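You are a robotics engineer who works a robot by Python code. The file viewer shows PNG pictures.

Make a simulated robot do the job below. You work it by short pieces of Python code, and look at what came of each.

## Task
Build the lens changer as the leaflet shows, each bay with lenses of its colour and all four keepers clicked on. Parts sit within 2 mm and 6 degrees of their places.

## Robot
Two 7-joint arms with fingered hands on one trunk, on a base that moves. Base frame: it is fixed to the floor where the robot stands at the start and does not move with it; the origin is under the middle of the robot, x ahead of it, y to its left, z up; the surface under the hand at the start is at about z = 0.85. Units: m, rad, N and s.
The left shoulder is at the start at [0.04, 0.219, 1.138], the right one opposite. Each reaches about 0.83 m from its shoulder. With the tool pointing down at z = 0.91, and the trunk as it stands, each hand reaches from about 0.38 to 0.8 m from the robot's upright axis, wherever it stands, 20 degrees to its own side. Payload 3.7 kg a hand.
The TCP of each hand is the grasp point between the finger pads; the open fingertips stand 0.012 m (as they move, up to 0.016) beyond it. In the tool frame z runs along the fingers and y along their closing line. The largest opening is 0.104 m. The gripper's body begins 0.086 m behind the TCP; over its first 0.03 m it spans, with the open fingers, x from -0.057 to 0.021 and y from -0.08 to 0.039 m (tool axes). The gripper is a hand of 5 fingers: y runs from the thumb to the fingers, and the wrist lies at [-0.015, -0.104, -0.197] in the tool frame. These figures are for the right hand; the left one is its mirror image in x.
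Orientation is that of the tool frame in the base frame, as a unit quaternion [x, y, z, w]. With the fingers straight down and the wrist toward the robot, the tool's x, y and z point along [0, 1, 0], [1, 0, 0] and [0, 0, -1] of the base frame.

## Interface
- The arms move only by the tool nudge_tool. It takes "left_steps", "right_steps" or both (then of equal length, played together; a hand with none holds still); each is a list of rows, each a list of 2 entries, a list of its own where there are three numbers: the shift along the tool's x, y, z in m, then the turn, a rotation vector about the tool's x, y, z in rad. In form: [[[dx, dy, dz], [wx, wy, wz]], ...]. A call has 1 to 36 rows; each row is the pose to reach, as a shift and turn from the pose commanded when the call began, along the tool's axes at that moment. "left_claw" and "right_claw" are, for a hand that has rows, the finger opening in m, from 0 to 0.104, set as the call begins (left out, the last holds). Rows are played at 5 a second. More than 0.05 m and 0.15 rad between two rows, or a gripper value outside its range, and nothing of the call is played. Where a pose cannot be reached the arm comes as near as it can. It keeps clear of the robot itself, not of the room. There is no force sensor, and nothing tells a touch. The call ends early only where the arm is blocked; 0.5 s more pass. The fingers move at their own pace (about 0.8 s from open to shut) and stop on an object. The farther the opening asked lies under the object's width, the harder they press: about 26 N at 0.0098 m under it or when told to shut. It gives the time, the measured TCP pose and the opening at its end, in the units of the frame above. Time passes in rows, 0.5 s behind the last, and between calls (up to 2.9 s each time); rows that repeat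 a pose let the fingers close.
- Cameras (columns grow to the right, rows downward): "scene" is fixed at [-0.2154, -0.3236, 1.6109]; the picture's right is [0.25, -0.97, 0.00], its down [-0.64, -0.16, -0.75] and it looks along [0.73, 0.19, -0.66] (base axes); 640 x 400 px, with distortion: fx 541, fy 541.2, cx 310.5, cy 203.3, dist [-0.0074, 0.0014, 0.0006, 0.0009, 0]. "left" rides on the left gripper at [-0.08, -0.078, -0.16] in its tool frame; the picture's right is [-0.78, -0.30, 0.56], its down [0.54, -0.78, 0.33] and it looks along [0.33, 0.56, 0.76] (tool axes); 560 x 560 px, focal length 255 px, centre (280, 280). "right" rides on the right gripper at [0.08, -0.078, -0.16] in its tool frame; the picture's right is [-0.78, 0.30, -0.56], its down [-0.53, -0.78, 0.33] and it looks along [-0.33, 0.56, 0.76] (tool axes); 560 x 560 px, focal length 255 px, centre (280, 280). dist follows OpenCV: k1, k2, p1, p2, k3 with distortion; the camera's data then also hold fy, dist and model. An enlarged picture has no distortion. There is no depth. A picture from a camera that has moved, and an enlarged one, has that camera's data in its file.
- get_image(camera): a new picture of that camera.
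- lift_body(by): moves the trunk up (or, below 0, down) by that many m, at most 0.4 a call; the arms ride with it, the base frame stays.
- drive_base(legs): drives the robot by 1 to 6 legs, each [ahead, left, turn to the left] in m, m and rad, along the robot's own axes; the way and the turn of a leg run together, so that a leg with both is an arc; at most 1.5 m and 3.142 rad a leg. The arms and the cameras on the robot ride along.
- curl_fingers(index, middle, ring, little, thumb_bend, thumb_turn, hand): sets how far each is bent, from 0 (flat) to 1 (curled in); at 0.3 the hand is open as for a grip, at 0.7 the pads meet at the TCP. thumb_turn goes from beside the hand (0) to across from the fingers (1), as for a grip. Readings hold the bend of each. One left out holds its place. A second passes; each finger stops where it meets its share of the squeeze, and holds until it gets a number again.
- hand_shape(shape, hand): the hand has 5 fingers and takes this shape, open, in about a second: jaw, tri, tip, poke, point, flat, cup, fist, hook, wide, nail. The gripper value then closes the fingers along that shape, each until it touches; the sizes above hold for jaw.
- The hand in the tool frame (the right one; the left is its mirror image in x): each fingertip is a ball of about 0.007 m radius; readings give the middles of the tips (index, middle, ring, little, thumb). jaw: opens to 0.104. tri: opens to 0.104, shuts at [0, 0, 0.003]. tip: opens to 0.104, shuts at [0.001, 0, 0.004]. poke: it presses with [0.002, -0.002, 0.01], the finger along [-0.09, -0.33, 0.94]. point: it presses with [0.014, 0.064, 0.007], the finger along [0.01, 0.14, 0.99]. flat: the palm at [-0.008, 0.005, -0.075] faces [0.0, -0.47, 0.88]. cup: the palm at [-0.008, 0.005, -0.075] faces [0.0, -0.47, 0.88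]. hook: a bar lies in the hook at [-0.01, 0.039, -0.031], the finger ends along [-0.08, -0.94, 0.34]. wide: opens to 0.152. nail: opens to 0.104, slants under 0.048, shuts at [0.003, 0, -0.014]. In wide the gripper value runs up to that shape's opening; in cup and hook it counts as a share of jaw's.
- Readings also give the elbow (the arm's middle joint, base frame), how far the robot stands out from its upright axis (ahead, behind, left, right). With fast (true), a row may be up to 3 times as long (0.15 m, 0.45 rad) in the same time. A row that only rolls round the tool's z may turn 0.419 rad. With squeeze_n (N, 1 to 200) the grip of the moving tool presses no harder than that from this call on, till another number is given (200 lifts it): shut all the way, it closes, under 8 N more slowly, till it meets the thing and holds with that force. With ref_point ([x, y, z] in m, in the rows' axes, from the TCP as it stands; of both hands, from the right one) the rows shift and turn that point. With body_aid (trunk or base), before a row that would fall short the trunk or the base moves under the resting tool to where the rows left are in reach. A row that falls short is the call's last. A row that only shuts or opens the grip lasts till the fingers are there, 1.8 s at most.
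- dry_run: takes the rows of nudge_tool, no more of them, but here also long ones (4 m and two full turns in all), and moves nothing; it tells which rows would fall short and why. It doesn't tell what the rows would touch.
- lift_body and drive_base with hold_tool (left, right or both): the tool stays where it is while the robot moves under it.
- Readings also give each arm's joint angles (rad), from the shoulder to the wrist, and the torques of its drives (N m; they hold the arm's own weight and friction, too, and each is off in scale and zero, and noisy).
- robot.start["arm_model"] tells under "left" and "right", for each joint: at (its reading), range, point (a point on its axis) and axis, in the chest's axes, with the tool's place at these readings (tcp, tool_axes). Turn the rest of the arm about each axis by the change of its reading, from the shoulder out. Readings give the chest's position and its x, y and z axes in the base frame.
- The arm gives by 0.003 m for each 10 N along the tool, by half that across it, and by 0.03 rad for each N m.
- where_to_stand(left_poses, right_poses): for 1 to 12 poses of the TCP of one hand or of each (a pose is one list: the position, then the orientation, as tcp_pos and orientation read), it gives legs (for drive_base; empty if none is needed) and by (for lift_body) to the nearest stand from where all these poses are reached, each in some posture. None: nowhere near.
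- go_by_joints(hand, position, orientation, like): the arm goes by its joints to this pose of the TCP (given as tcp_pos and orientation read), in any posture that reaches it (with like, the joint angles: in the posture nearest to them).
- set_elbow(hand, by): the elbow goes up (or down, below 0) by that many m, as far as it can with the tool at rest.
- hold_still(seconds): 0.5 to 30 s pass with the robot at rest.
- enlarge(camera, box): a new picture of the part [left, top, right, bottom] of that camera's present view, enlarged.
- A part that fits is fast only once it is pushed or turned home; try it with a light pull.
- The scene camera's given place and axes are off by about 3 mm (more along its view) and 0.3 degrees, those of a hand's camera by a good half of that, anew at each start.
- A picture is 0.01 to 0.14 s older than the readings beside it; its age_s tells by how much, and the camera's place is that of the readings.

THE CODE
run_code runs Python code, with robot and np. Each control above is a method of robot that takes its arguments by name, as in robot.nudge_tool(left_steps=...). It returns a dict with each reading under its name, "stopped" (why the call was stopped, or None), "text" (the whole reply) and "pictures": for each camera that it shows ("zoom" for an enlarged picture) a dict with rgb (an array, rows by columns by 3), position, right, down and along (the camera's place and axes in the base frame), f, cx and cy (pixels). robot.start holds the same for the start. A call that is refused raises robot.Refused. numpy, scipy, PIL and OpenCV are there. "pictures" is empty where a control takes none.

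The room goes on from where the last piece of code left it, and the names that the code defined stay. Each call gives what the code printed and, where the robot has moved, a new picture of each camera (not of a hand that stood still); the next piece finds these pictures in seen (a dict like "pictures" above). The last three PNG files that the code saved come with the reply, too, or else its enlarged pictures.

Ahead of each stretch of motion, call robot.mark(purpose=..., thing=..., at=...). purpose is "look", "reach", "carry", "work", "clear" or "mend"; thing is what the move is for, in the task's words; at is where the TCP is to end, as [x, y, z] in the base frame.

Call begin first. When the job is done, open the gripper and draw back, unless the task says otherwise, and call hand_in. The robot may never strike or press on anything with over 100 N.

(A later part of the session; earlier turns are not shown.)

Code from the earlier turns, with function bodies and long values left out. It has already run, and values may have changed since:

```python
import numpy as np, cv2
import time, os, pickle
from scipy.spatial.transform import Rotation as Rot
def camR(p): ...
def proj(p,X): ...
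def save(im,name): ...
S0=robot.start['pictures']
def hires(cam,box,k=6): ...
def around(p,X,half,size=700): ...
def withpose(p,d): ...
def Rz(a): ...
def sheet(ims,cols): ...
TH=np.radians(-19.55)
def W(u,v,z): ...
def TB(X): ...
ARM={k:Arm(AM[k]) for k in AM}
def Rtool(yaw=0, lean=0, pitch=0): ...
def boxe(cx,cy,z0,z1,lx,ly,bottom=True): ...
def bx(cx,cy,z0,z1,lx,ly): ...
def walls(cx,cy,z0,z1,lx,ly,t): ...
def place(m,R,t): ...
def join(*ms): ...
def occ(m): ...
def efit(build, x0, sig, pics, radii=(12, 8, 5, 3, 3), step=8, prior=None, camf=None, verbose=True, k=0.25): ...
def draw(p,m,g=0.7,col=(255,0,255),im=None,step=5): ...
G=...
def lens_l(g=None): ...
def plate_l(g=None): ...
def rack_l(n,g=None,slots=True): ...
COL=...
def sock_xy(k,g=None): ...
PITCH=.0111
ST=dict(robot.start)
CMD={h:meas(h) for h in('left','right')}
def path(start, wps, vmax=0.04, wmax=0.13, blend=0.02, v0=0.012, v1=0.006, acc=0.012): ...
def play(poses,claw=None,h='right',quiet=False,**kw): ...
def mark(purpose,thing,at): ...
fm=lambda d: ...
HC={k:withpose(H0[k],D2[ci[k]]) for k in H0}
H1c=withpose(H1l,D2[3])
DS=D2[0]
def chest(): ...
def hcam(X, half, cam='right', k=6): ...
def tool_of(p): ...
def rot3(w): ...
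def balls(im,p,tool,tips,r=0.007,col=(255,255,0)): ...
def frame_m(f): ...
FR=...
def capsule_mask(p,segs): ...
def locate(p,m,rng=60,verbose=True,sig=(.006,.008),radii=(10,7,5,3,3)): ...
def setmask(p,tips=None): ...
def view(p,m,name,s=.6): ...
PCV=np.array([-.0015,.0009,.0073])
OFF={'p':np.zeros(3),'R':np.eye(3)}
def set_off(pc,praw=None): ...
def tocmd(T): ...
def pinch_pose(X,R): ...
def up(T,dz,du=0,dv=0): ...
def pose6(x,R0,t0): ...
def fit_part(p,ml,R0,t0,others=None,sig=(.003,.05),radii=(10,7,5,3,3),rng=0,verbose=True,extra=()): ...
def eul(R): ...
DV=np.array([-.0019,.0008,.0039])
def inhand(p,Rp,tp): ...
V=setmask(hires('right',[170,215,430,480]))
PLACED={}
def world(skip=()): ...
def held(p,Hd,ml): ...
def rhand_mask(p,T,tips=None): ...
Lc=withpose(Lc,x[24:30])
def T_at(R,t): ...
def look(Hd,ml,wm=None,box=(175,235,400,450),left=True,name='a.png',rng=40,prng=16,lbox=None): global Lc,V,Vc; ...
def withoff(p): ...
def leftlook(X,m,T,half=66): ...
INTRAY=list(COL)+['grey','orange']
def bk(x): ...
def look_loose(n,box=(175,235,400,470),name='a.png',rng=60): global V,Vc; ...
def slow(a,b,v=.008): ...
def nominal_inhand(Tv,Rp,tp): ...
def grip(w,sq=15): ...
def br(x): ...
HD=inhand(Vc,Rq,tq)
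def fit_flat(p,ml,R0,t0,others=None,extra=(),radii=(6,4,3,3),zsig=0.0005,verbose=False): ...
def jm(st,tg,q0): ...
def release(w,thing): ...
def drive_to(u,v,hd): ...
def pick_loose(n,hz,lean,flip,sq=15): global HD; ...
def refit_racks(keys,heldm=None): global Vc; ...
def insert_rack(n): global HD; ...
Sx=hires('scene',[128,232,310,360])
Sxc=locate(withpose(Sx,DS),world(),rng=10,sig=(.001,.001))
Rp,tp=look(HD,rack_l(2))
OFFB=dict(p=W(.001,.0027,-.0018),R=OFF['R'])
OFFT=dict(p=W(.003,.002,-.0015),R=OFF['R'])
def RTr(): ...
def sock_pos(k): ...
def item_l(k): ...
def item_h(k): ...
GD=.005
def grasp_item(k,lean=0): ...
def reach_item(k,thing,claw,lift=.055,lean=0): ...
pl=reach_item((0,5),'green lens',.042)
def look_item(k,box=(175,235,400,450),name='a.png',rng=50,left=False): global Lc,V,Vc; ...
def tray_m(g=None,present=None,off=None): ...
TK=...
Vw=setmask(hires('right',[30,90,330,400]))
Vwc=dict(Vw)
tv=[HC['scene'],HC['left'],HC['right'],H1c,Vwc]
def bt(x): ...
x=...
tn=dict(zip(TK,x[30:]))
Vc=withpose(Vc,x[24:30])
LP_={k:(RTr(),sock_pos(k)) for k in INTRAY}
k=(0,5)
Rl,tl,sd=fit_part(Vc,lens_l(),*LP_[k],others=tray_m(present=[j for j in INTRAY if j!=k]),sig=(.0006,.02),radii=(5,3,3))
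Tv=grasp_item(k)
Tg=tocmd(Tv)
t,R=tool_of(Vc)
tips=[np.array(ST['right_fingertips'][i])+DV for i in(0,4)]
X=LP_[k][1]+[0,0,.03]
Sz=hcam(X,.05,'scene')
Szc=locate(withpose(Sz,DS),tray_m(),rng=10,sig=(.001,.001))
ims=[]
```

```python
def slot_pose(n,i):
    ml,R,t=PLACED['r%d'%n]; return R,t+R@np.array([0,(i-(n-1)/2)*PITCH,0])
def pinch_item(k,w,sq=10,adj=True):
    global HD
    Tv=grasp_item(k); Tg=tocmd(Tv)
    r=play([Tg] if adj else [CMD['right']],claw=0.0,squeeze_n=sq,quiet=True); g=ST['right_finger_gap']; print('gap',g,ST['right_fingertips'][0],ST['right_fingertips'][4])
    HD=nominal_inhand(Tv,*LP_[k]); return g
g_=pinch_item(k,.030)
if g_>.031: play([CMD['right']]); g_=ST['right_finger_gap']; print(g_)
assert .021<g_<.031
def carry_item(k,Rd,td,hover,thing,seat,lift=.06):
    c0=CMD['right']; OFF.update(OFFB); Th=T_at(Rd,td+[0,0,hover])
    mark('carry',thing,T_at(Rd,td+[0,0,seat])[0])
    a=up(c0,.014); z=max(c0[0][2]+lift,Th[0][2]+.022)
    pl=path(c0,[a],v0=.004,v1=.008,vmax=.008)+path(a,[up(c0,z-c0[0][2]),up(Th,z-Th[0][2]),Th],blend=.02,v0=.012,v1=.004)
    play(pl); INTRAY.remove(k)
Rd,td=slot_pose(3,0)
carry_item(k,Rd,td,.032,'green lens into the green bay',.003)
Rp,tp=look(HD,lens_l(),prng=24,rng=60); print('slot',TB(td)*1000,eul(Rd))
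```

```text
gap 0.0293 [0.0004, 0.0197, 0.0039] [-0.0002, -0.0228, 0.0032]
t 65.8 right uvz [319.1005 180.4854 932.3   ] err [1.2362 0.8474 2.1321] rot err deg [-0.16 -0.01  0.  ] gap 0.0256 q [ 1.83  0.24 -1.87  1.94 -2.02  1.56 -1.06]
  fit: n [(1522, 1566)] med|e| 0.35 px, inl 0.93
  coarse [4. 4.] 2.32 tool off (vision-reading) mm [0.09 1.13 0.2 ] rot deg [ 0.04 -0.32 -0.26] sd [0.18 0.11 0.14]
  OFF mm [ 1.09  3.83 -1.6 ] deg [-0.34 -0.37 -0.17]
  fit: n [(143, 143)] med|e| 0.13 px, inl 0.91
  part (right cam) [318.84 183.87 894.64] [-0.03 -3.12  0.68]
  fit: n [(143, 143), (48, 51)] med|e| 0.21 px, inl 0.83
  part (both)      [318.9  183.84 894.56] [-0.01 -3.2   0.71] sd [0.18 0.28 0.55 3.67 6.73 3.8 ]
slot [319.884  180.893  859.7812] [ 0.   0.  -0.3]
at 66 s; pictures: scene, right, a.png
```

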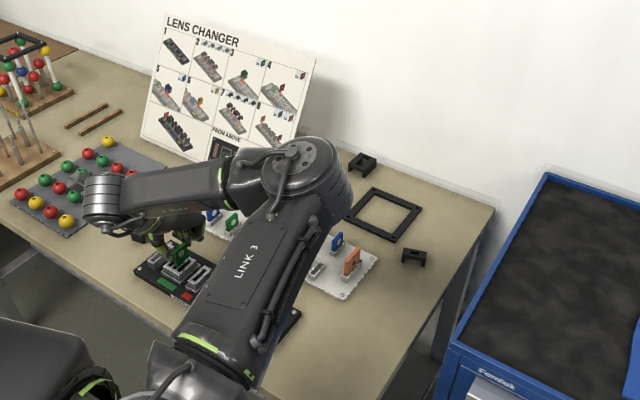

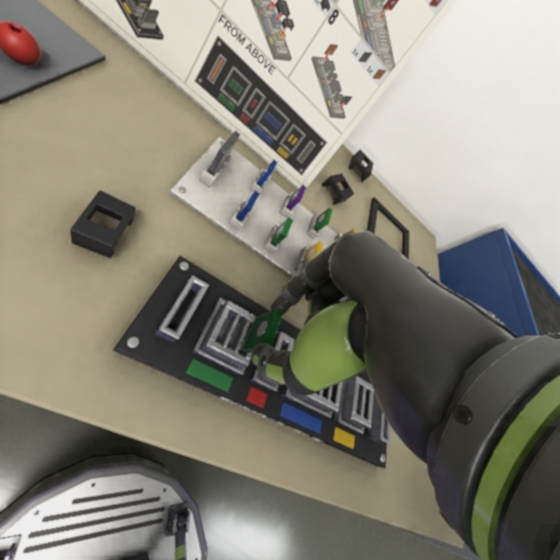

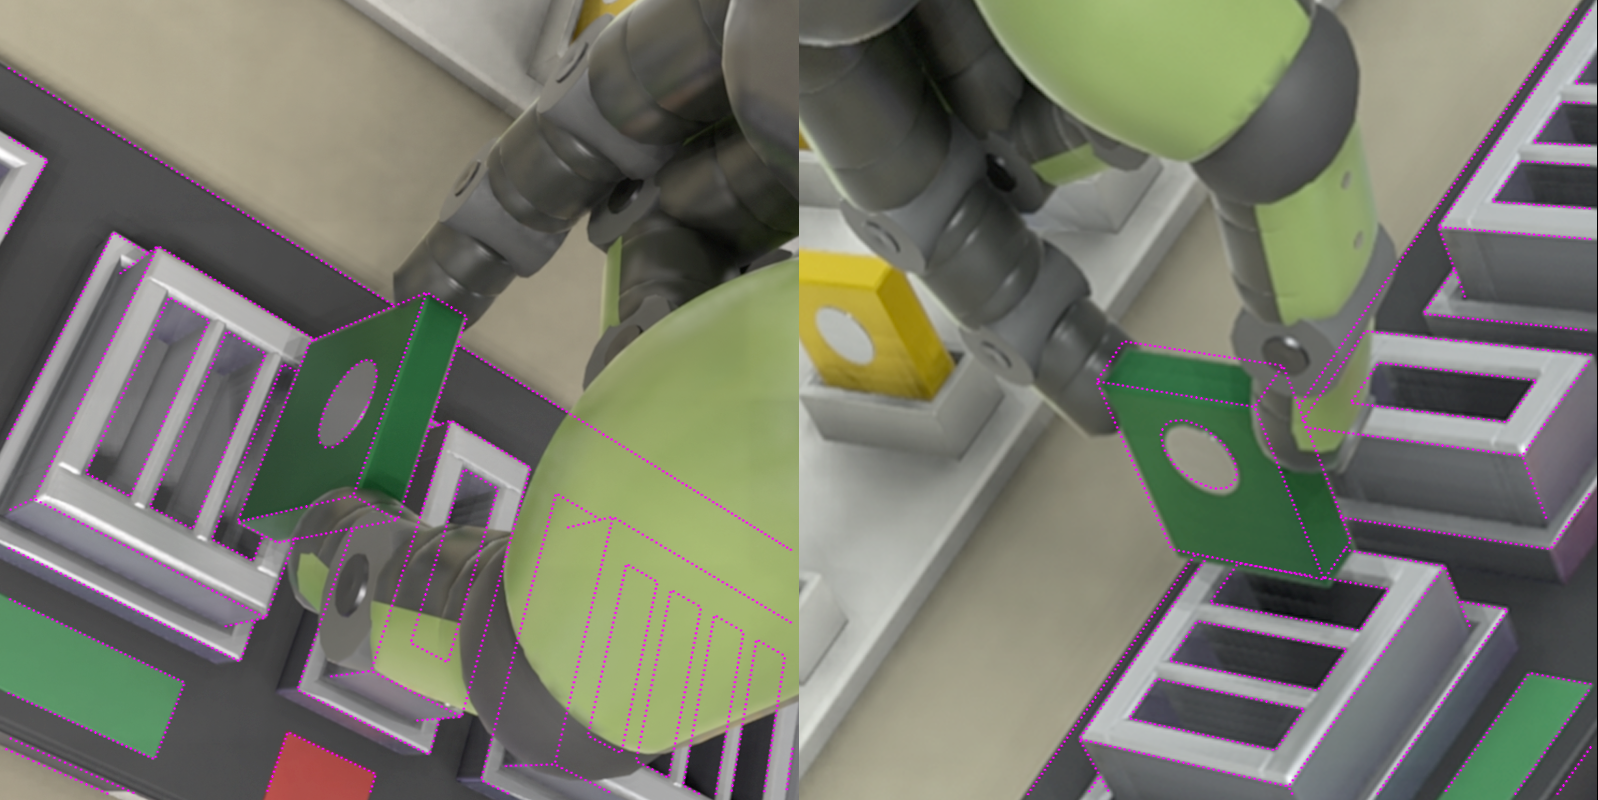

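```python
X=tp+[0,0,.017]
Sz=hcam(X,.075,'scene'); rhand_mask(Sz,tool_of(Vc)); Szc=locate(withpose(Sz,DS),join(world(),occ(place(lens_l(),Rp,tp))),rng=10,sig=(.001,.001))
wm=world(); LK2=['ll','lt','lh','lr','lc']
def bl_(x):
    g=dict(G); g.update(zip(LK2,x[6:])); return join(place(lens_l(g),*pose6(x,Rp,tp)),occ(wm))
Ln=dict(Lc); Sn=dict(Szc)
x0=np.r_[0,0,-.0015,0,0,0,[G[k] for k in LK2]]
x,sd=efit(bl_,x0,[.003]*3+[.05]*3+[.0003,.0003,.002,.0003,.002],[Vc,Lc,Szc],(12,9,6,4,3,3),4)
Rq,tq=pose6(x,Rp,tp); print(TB(tq)*1000,eul(Rq),fm(dict(zip(LK2,x[6:]))),sd*1000)
save(sheet([draw(around(P,X,.03,600),bl_(x),.6) for P in(Vc,Lc,Szc)],3),'a.png')
```

```text
fit: n [(453, 522)] med|e| 0.29 px, inl 0.94
  coarse [0. 0.] 2.43 tool off (vision-reading) mm [-0.11  0.12 -0.08] rot deg [-0.01 -0.    0.  ] sd [0.65 0.65 0.75]
  fit: n [(216, 216), (79, 81), (102, 103)] med|e| 0.28 px, inl 0.91
[319.9417 182.6983 891.224 ] [-0.29 -2.06  0.28] ll=30.16 lt=6.72 lh=35.25 lr=6.76 lc=23.10 [0.0919 0.07   0.1408 3.338  5.2511 3.218  0.125  0.0524 0.1971 0.0757 0.1724]
at 66 s; pictures: a.png
```

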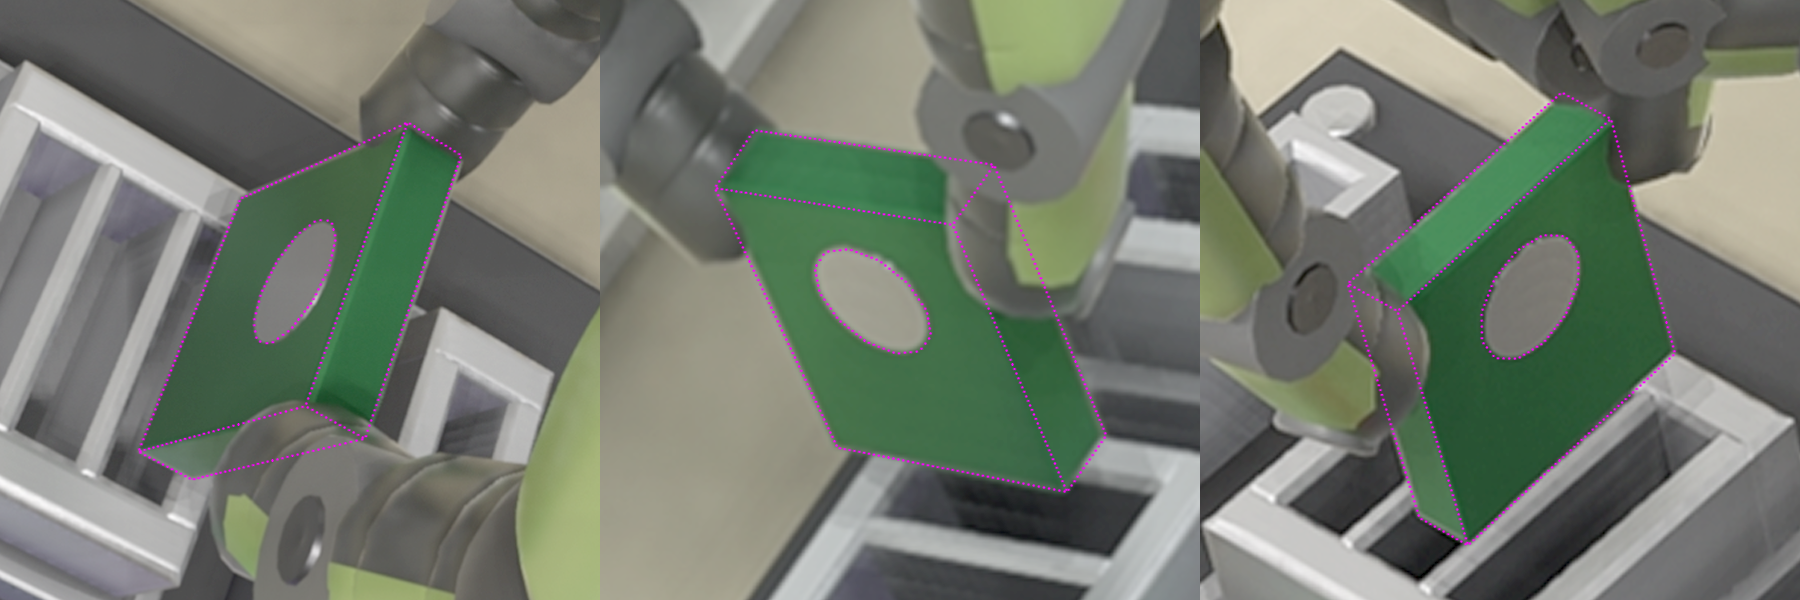

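```python
top_old=G['lz']+G['lh']; G.update(zip(LK2,x[6:])); LZ=top_old-G['lh']; print(LZ)
G['ec']+=G['lz']-LZ; G['ehh']+=G['lz']-LZ; G['lz']=LZ
LP_={j:(RTr(),sock_pos(j)) for j in INTRAY}
R1_,t1_,sd=fit_part(Vc,lens_l(),Rq,tq,others=wm,radii=(6,4,3,3)); print('right only',TB(t1_)*1000,eul(R1_),sd*1000)
def arm_mask(p):
    c,Rc=chest(); _,_,P,A=ARM['right'].fk(np.array(ST['right_joint angles'])); P=P@Rc.T+c
    m=capsule_mask(p,[(P[1],(P[1]+P[3])/2,.062),((P[1]+P[3])/2,P[3],.062),(P[3],(P[3]+P[5])/2,.052),((P[3]+P[5])/2,P[5],.04)])
    p['mask']=m|(p['mask'] if p.get('mask') is not None else False); return p
def scenelook(X,m,T):
    uv=proj(S0['scene'],X); S=hires('scene',[uv[0]-52,uv[1]-28,uv[0]+52,uv[1]+37]); S=withpose(S,DS2)
    arm_mask(rhand_mask(S,T)); return S
DS2=np.r_[Sxc['position']-Sx['position'],Rot.from_matrix(camR(Sxc).T@camR(Sx)).as_rotvec()]; print(DS,DS2)
def look(Hd,ml,box=(175,235,400,450),name='a.png',rng=40,prng=16,psig=(.0015,.05),half=.05):
    global V,Vc,Lc,Sc
    wm=world()
    V=setmask(hires('right',box)); V0=withoff(V)
    Vc=locate(V0,join(wm,occ(held(V0,Hd,ml))),rng=rng); set_off(Vc,V)
    t,R=tool_of(Vc); R0,t0=R@Hd[0],t+R@Hd[1]
    Rp,tp,sd=fit_part(Vc,ml,R0,t0,others=wm,rng=prng,sig=psig); print('  part (right cam)',(TB(tp)*1000).round(2),eul(Rp))
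    mo=join(wm,occ(place(ml,Rp,tp)))
    Lc=leftlook(t+R@PCV,mo,(t,R),46); Sc=scenelook(t+R@PCV,mo,(t,R))
    Rp,tp,sd=fit_part(Vc,ml,Rp,tp,others=wm,extra=[Lc,Sc],radii=(8,6,4,3,3)); print('  part (all)      ',(TB(tp)*1000).round(2),eul(Rp),'sd',(sd*1000).round(2),'in hand',(R.T@(tp-t)*1000).round(1))
    m=join(wm,place(ml,Rp,tp)); X=t+R@PCV-[0,0,.012]
    save(sheet([draw(around(P,X,half,600),m) for P in(Vc,Lc,Sc)],3),name)
    return Rp,tp
HD=inhand(Vc,Rq,tq)
def insert(Rd,td,z1,z2,v=.004):
    T1=T_at(Rd,td+[0,0,z1]); T2=T_at(Rd,td+[0,0,z2])
    play(path(CMD['right'],[T1],v0=.003,v1=.002,vmax=.005)+path(T1,[T2],v0=.002,v1=.002,vmax=v))
insert(Rd,td,.023,.0025)
Rp,tp=look(HD,lens_l()); print('slot',TB(td)*1000,eul(Rd))
```

```text
0.8515395674968236
  fit: n [(143, 143)] med|e| 0.21 px, inl 0.88
right only [320.0335 182.9444 891.8715] [-0.43 -3.54  0.92] [0.2192 0.341  0.6696 3.9017 7.2542 4.1776]
[-0.0003 -0.0008 -0.0013  0.0042  0.0016  0.0005] [-0.0007 -0.0013 -0.0008  0.0044  0.0019  0.0004]
t 67.8 right uvz [319.1859 179.3484 902.9   ] err [0.028  1.7049 1.6602] rot err deg [-0.29 -0.07  0.02] gap 0.0263 q [ 1.78  0.25 -1.9   1.92 -2.05  1.52 -1.05]
  fit: n [(1414, 1456)] med|e| 0.32 px, inl 0.90
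  coarse [-6.  4.] 2.38 tool off (vision-reading) mm [0.35 0.14 1.39] rot deg [-0.14 -0.41 -0.14] sd [0.14 0.11 0.13]
  OFF mm [ 1.44  3.96 -0.21] deg [-0.56 -0.5  -0.08]
  fit: n [(81, 81)] med|e| 0.30 px, inl 0.96
  part (right cam) [320.93 181.11 862.29] [ 2.68  0.88 -2.11]
  fit: n [(86, 86), (26, 26), (31, 31)] med|e| 0.51 px, inl 0.75
  part (all)       [319.86 181.37 864.52] [ 1.13  1.57 -2.47] sd [ 0.34  0.23  0.14  8.95 15.2   7.54] in hand [-0.6 -0.2 36.5]
slot [319.884  180.893  859.7812] [ 0.   0.  -0.3]
at 68 s; pictures: scene, right, a.png
```

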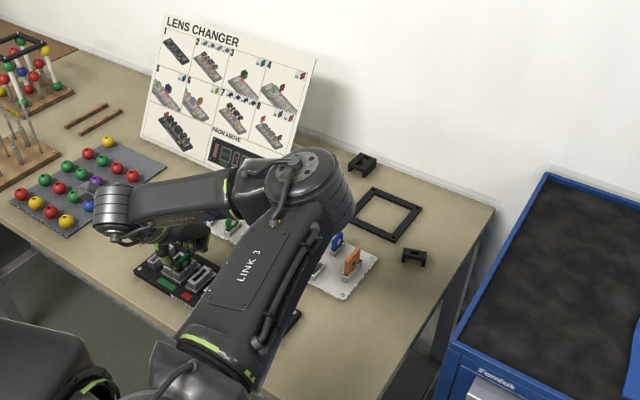

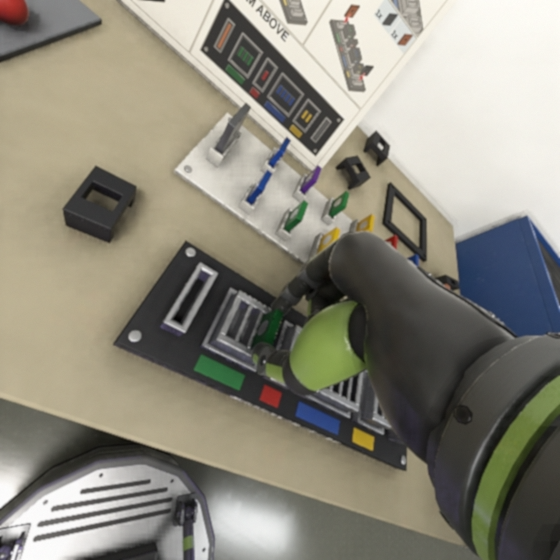

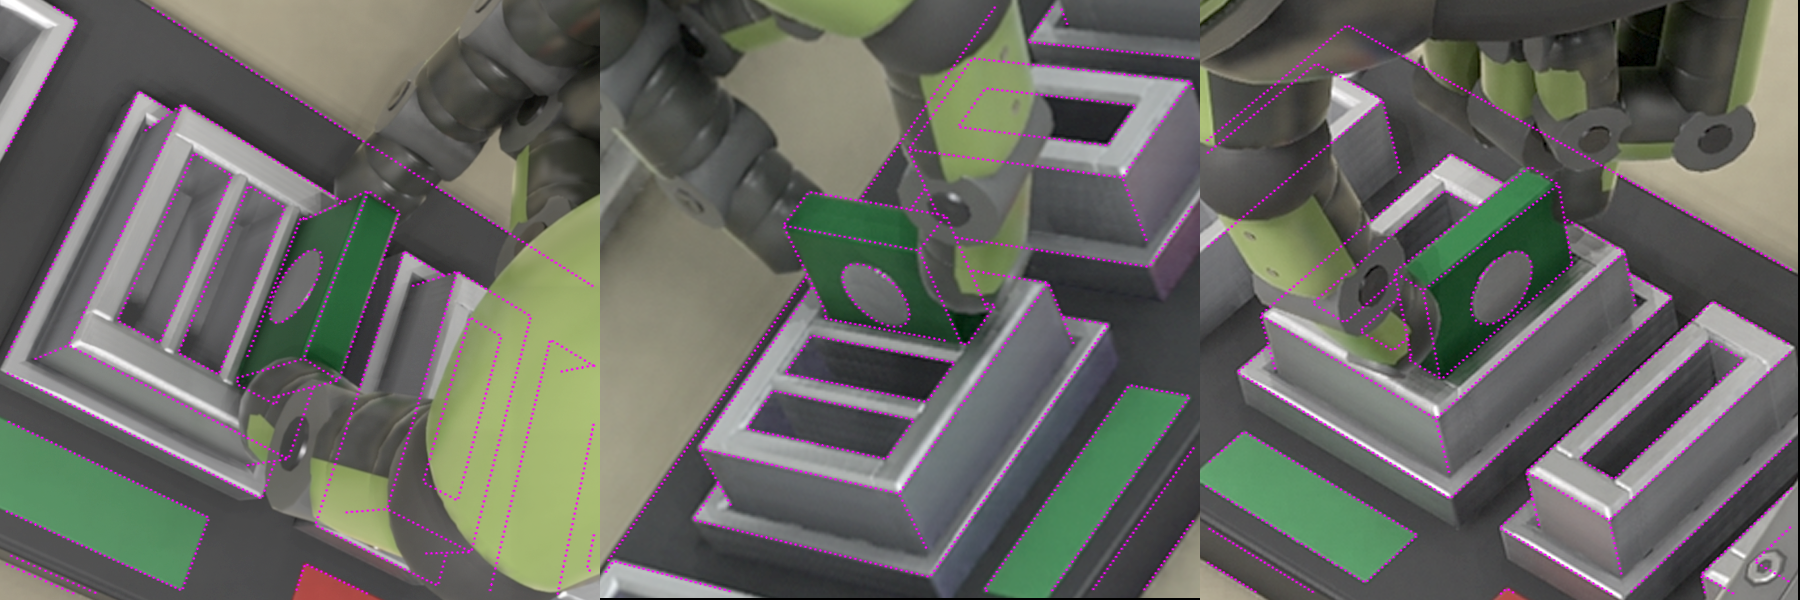

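```python
ZL=.0047; GD=.007
def seat_lens(name,n,i):
    Rd,td=slot_pose(n,i); PLACED[name]=(lens_l(),Rd,td+[0,0,ZL])
seat_lens('g0',3,0)
OFFB=dict(p=W(.0012,.0038,-.0016),R=OFF['R']); OFFT=dict(p=W(.002,.0028,-.0018),R=rot3(W(-.003,-.003,-.003)))
def go_item(k,thing,prev,lean=0,claw=.044):
    release(claw,prev)
    OFF.update(OFFT); c0=CMD['right']; Tg=tocmd(grasp_item(k,lean)); Th=up(Tg,.021)
    mark('reach',thing,Tg[0])
    z=max(c0[0][2]+.04,Tg[0][2]+.05)
    play(path(c0,[up(c0,z-c0[0][2]),up(Tg,z-Tg[0][2]),Th],blend=.022,v0=.006,v1=.005))
    look_item(k)
k=(0,1); go_item(k,'green lens','green lens in the green bay')
def scene_check(keys,name='b.png',box=(128,232,310,345)):
    global Sq
    S=withpose(hires('scene',box),DS2); arm_mask(rhand_mask(S,tool_of(Vc))); Sq=S
    for n in keys:
        ml,R,t=PLACED[n]; Rn,tn,sd=fit_part(S,ml,R,t,others=world([n]),sig=(.0005,.02),radii=(5,3,3),verbose=False); print('  ',n,'shift',(TB(tn-t)*1000).round(2),eul(Rn))
    view(S,world(),name,1)
scene_check(['g0'])
```

```text
t 71.2 right uvz [460.1256 187.3736 910.2   ] err [1.8685 0.6498 0.3087] rot err deg [-0.2  -0.01 -0.17] gap 0.0434 q [ 1.74  0.27 -1.9   1.46 -2.04  1.3  -1.48]
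  fit: n [(1375, 1432)] med|e| 0.46 px, inl 0.86
  coarse [ 2. 10.] 1.87 tool off (vision-reading) mm [1.24 1.14 0.06] rot deg [ 0.   -0.11 -0.11] sd [0.15 0.12 0.15]
  OFF mm [ 3.24  3.94 -1.74] deg [-0.2  -0.03 -0.22]
  fit: n [(137, 138)] med|e| 0.56 px, inl 0.68
  item (0, 1) was [461.15 188.02 851.54] now [460.91 187.8  851.44] [-0.11  0.3  -0.02] pinch [462.4 189.2 900.8]
   g0 shift [0.16 0.02 0.13] [ 0.34  0.38 -1.12]
at 71 s; pictures: scene, right, a.png, b.png
```

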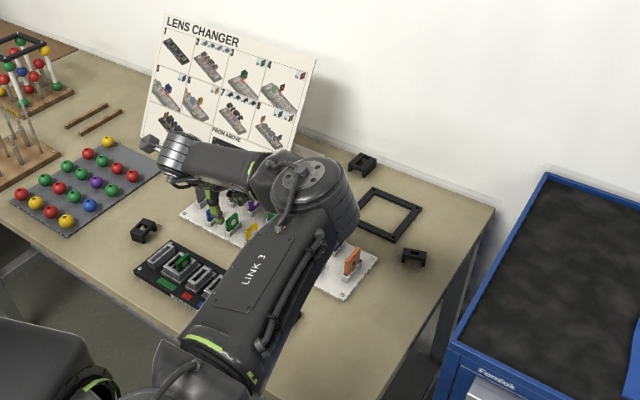

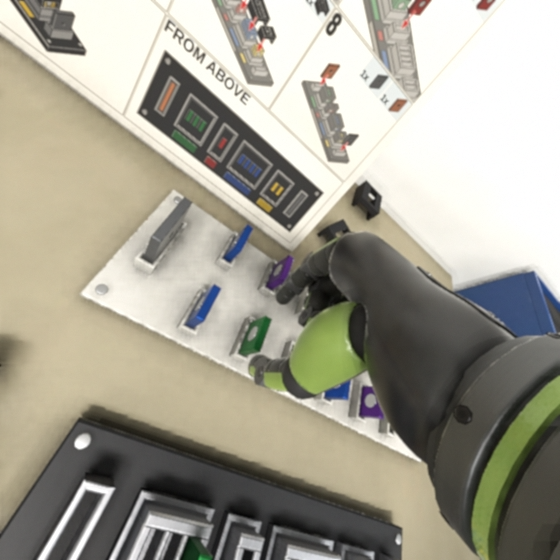

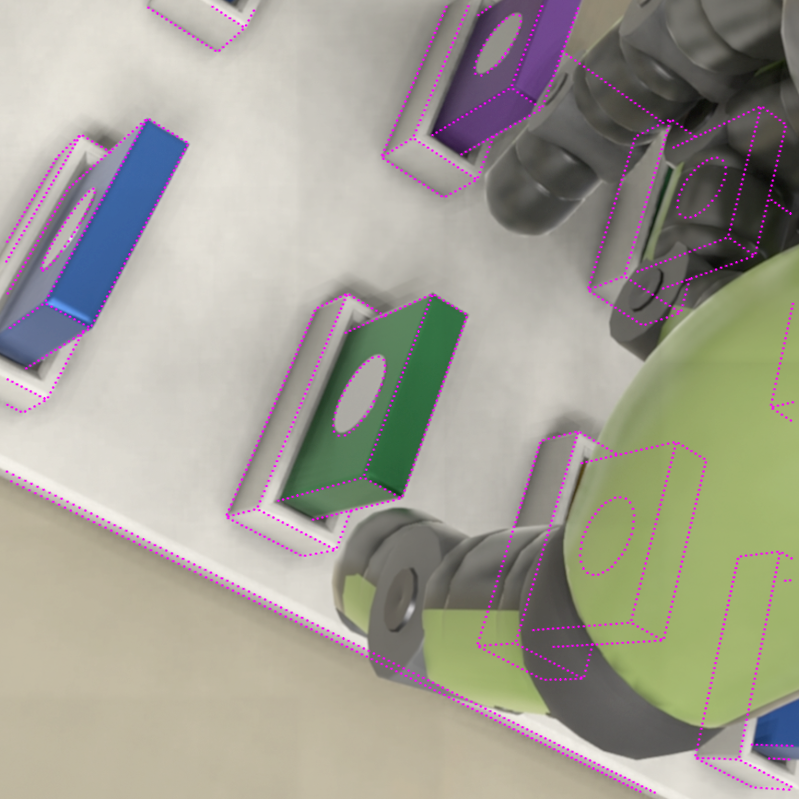

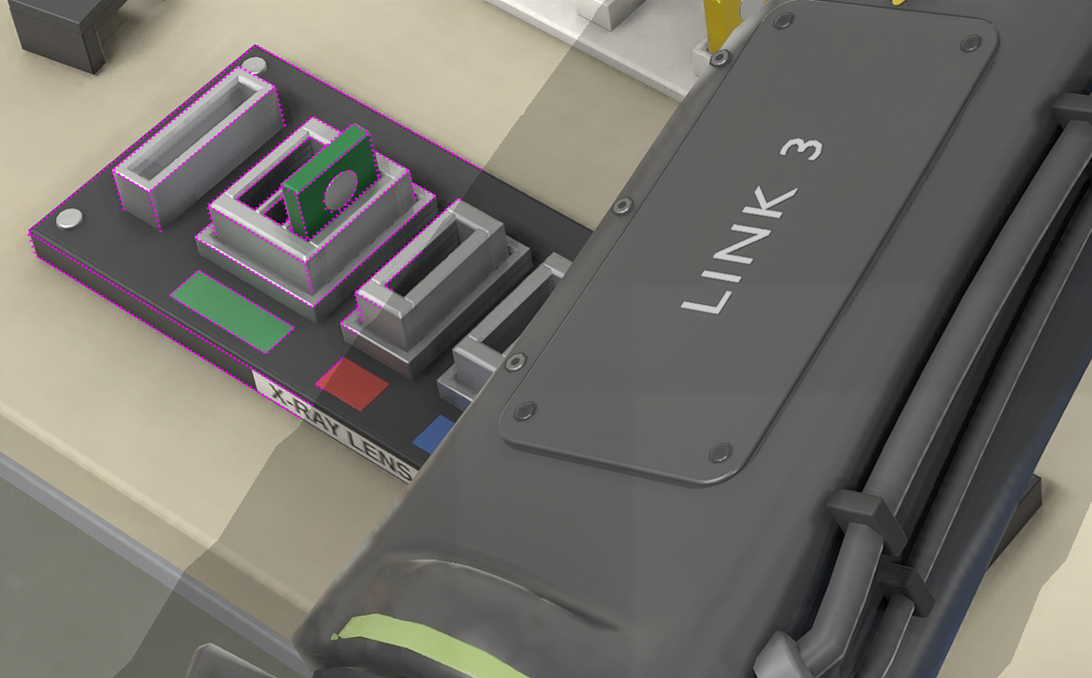

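```python
G.update(ll=.02995,lt=.00698,lc=G['lh']-.0116)
PLACED['g0']=(lens_l(),)+PLACED['g0'][1:]
def take_item(k,w=.030,sq=10,lean=0):
    global HD
    Tv=grasp_item(k,lean); Tg=tocmd(Tv)
    play(slow(CMD['right'],Tg),quiet=True); grip(w,sq)
    HD=nominal_inhand(Tv,*LP_[k])
def carry_item(k,Rd,td,hover,thing,seat,bias=0.0,via=.042):
    c0=CMD['right']; OFF.update(OFFB); Th=T_at(Rd,td+W(0,bias,hover))
    mark('carry',thing,T_at(Rd,td+[0,0,seat])[0])
    a=up(c0,.014); z=max(c0[0][2]+.06,Th[0][2]+via)
    pl=path(c0,[a],v0=.004,v1=.008,vmax=.008)+path(a,[up(c0,z-c0[0][2]),up(Th,z-Th[0][2]),Th],blend=.02,v0=.012,v1=.003,acc=.009)
    play(pl); INTRAY.remove(k)
def lens_to(k,n,i,thing):
    global Rd,td,Rp,tp
    take_item(k); Rd,td=slot_pose(n,i)
    carry_item(k,Rd,td,.0265,thing,ZL,bias=.0005 if i else 0)
    Rp,tp=look(HD,lens_l(),prng=24,rng=50); print('slot',TB(td)*1000,eul(Rd))
lens_to(k,3,1,'green lens into the green bay')
```

```text
gap 0.0266 [0.0, 0.0211, 0.0036] [-0.0004, -0.019, 0.0027]
t 76.2 right uvz [318.9432 190.1924 922.2   ] err [ 1.1301  0.0084 -1.231 ] rot err deg [-0.06  0.06  0.15] gap 0.0255 q [ 1.81  0.22 -1.88  1.89 -2.01  1.53 -1.07]
  fit: n [(1498, 1546)] med|e| 0.35 px, inl 0.92
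  coarse [0. 2.] 2.49 tool off (vision-reading) mm [ 0.19  0.   -0.15] rot deg [ 0.01 -0.34 -0.16] sd [0.16 0.11 0.12]
  OFF mm [ 1.39  3.8  -1.75] deg [-0.1  -0.25  0.08]
  fit: n [(139, 139)] med|e| 0.60 px, inl 0.91
  part (right cam) [320.89 193.21 886.4 ] [-0.25  1.33  1.11]
  fit: n [(139, 139), (47, 47), (40, 40)] med|e| 0.46 px, inl 0.88
  part (all)       [320.93 193.2  886.21] [-0.2   1.25  0.77] sd [0.09 0.08 0.12 3.04 6.2  4.16] in hand [-1.1  1.7 35.5]
slot [319.943  191.9928 859.7812] [ 0.   0.  -0.3]
at 76 s; pictures: scene, right, a.png
```

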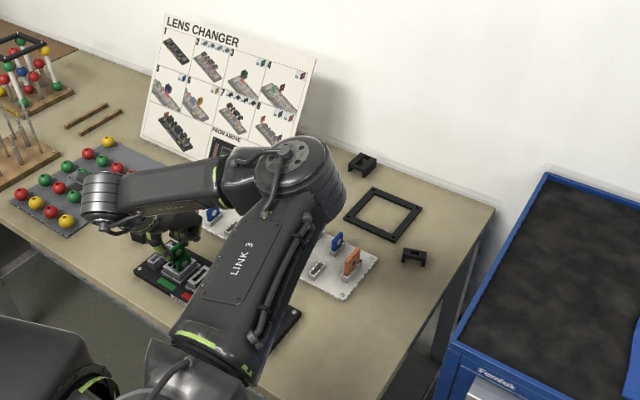

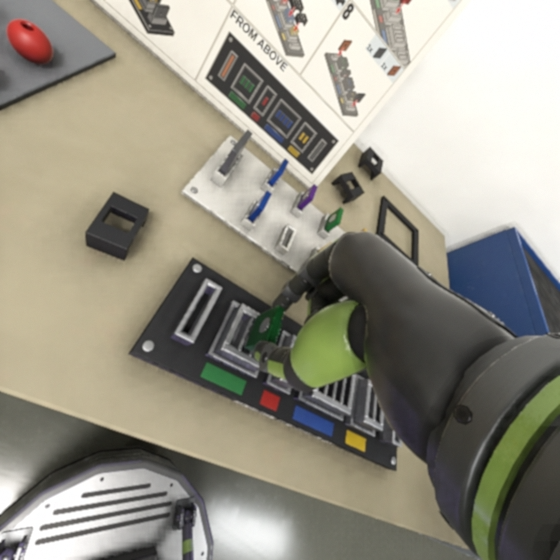

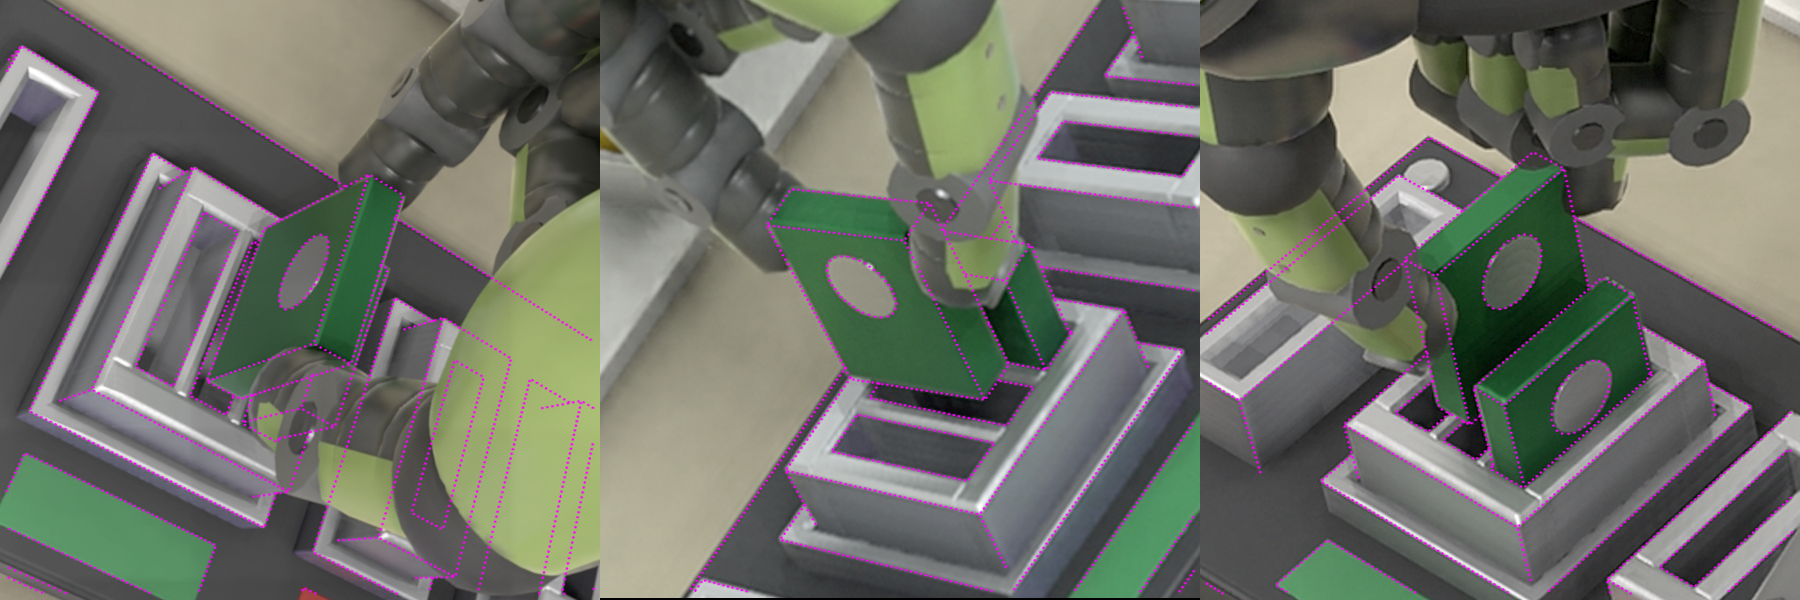

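```python
def put_lens():
    global HD,Rp,tp
    HD=inhand(Vc,Rp,tp); insert(Rd,td,.0228,ZL-.0012)
    Rp,tp=look(HD,lens_l(),prng=0,psig=(.0008,.02)); d=TB(tp-td)*1000; print('in slot: off',d.round(2),'want z',ZL*1000)
    return abs(d[2]-ZL*1000)<1.3 and abs(d[0])<1.5 and abs(d[1])<1.5
ok=put_lens(); print(ok)
```

```text
t 77.7 right uvz [318.7609 189.8093 901.2   ] err [2.6917 0.9172 0.7389] rot err deg [ 0.05 -0.03 -0.03] gap 0.0255 q [ 1.77  0.19 -1.92  1.9  -2.07  1.54 -1.  ]
  fit: n [(1345, 1392)] med|e| 0.38 px, inl 0.90
  coarse [0. 4.] 2.58 tool off (vision-reading) mm [0.26 0.39 0.44] rot deg [ 0.   -0.08 -0.07] sd [0.14 0.1  0.11]
  OFF mm [ 1.66  4.19 -1.3 ] deg [-0.06 -0.23 -0.12]
  fit: n [(84, 84)] med|e| 0.51 px, inl 0.62
  part (right cam) [320.19 192.19 864.1 ] [-0.03 -0.01 -0.83]
  fit: n [(84, 84), (21, 21), (7, 7)] med|e| 0.57 px, inl 0.92
  part (all)       [319.4  192.45 864.79] [-0.01  0.93 -1.86] sd [ 0.31  0.27  0.24  8.53 14.22  7.01] in hand [-1.1  0.9 34.4]
in slot: off [-0.54  0.45  5.01] want z 4.7
True
at 78 s; pictures: scene, right, a.png
```

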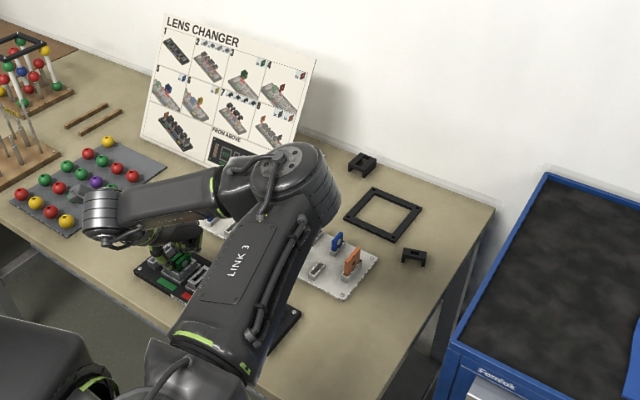

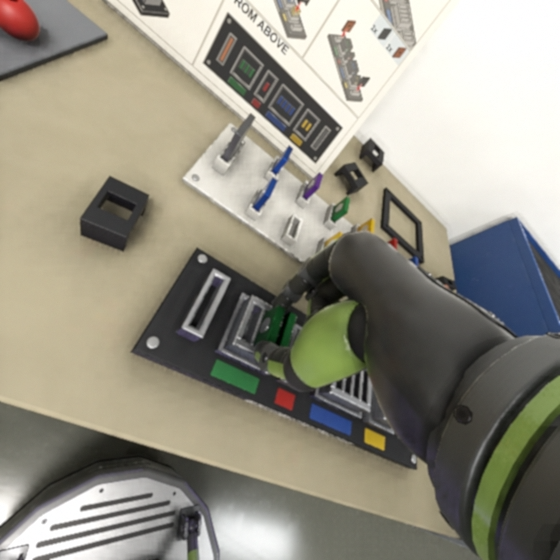

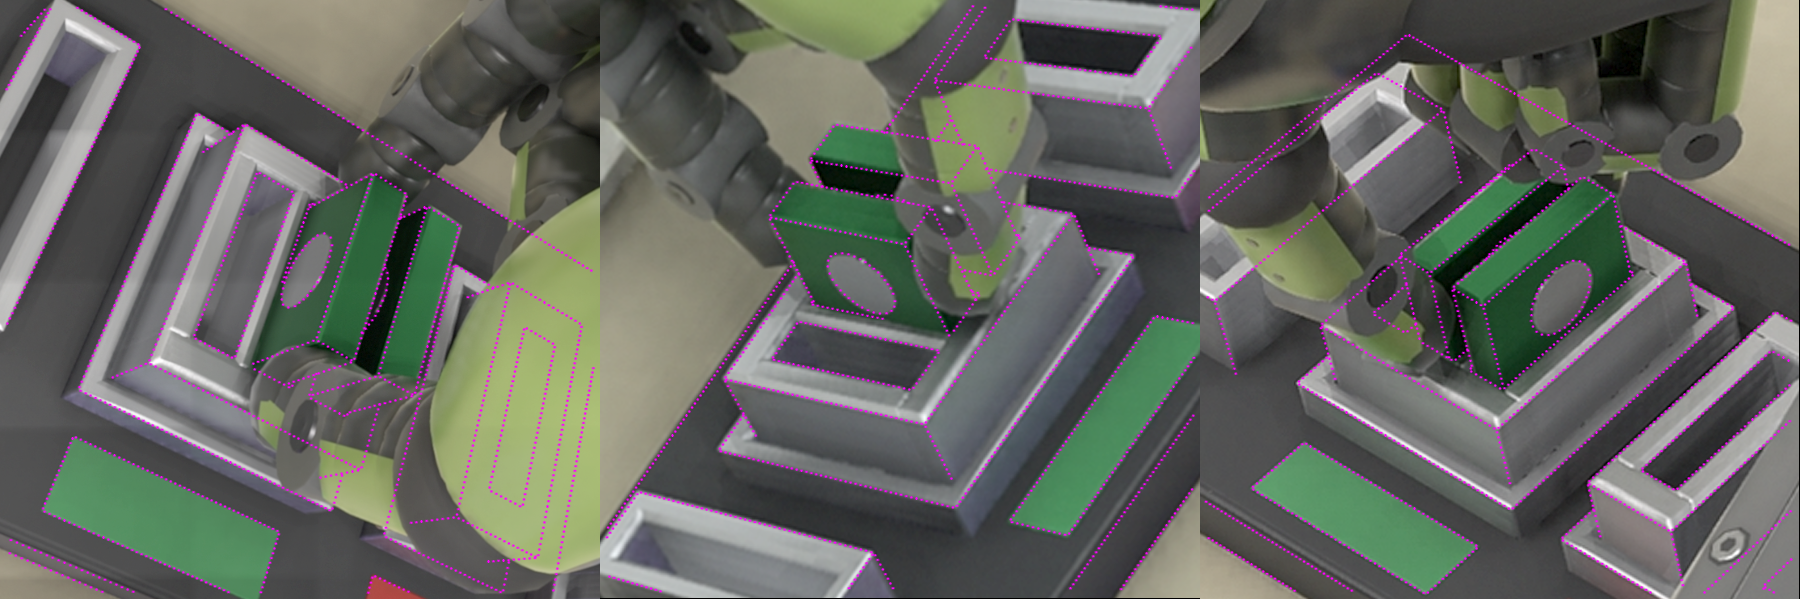

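```python
def colour_at(p,X):
    u,v=proj(p,X).astype(int); c=p['rgb'][v-3:v+4,u-3:u+4].reshape(-1,3).mean(0); h=cv2.cvtColor(np.uint8([[c]]),cv2.COLOR_RGB2HSV)[0,0]
    H=h[0]*2.
    n='grey' if h[1]<60 else 'red' if H<12 or H>340 else 'orange' if H<32 else 'yellow' if H<70 else 'green' if H<170 else 'blue' if H<245 else 'purple'
    return n,c.round()
def check_item(k):
    R,t=LP_[k]; n,c=colour_at(Vc,t+R@np.array([0,0,item_h(k)])); d=np.linalg.norm(t-sock_pos(k))
    print('  colour',n,c,'shift mm',round(d*1000,2)); assert n==COL.get(k,k) and d<.002
def next_lens(k,n,i,prev):
    c=COL[k]; go_item(k,c+' lens',prev); check_item(k); os.replace('a.png','b.png')
    lens_to(k,n,i,'%s lens into the %s bay'%(c,c))
seat_lens('g1',3,1); OFFB=dict(p=W(.0014,.0039,-.0017),R=rot3(W(-.002,-.004,-.001))); OFFT['p']=W(.003,.0033,-.0018)
next_lens((1,2),3,2,'green lens in the green bay')
```

```text
t 81.6 right uvz [526.837  136.6744 909.5   ] err [-0.8318  0.8526 -0.3913] rot err deg [-0.27 -0.11  0.08] gap 0.0444 q [ 1.72  0.38 -1.92  1.34 -2.03  1.17 -1.67]
  fit: n [(1232, 1275)] med|e| 0.36 px, inl 0.91
  coarse [ 2. -8.] 2.15 tool off (vision-reading) mm [-1.39 -0.16 -0.3 ] rot deg [-0.03 -0.09 -0.08] sd [0.15 0.06 0.08]
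  OFF mm [ 1.61  3.14 -2.1 ] deg [-0.3  -0.17 -0.05]
  fit: n [(146, 146)] med|e| 0.32 px, inl 0.82
  item (1, 2) was [531.57 137.62 851.54] now [531.52 137.61 851.81] [-0.29 -0.32  0.37] pinch [530.2 137.5 900.5]
  colour green [24. 76. 36.] shift mm 0.27
gap 0.0275 [-0.0002, 0.0188, 0.0033] [-0.0001, -0.0201, 0.0033]
t 87.0 right uvz [318.4751 202.8664 924.    ] err [0.7249 1.7056 0.4548] rot err deg [-0.16 -0.01  0.42] gap 0.0278 q [ 1.82  0.18 -1.88  1.85 -1.98  1.52 -1.08]
  fit: n [(1418, 1456)] med|e| 0.30 px, inl 0.92
  coarse [2. 0.] 2.35 tool off (vision-reading) mm [-0.45  0.69  0.66] rot deg [ 0.03 -0.33 -0.2 ] sd [0.18 0.1  0.12]
  OFF mm [ 0.95  4.59 -1.04] deg [-0.28 -0.33  0.27]
  fit: n [(137, 137)] med|e| 0.60 px, inl 0.87
  part (right cam) [319.41 204.39 886.9 ] [-0.29  1.11  1.27]
  fit: n [(136, 136), (45, 45), (47, 47)] med|e| 0.48 px, inl 0.87
  part (all)       [319.37 204.41 886.86] [-0.22  1.33  1.04] sd [0.09 0.08 0.11 3.08 6.07 4.  ] in hand [-1.4  0.8 35.6]
slot [320.002  203.0927 859.7812] [ 0.   0.  -0.3]
at 87 s; pictures: scene, right, b.png, a.png
```

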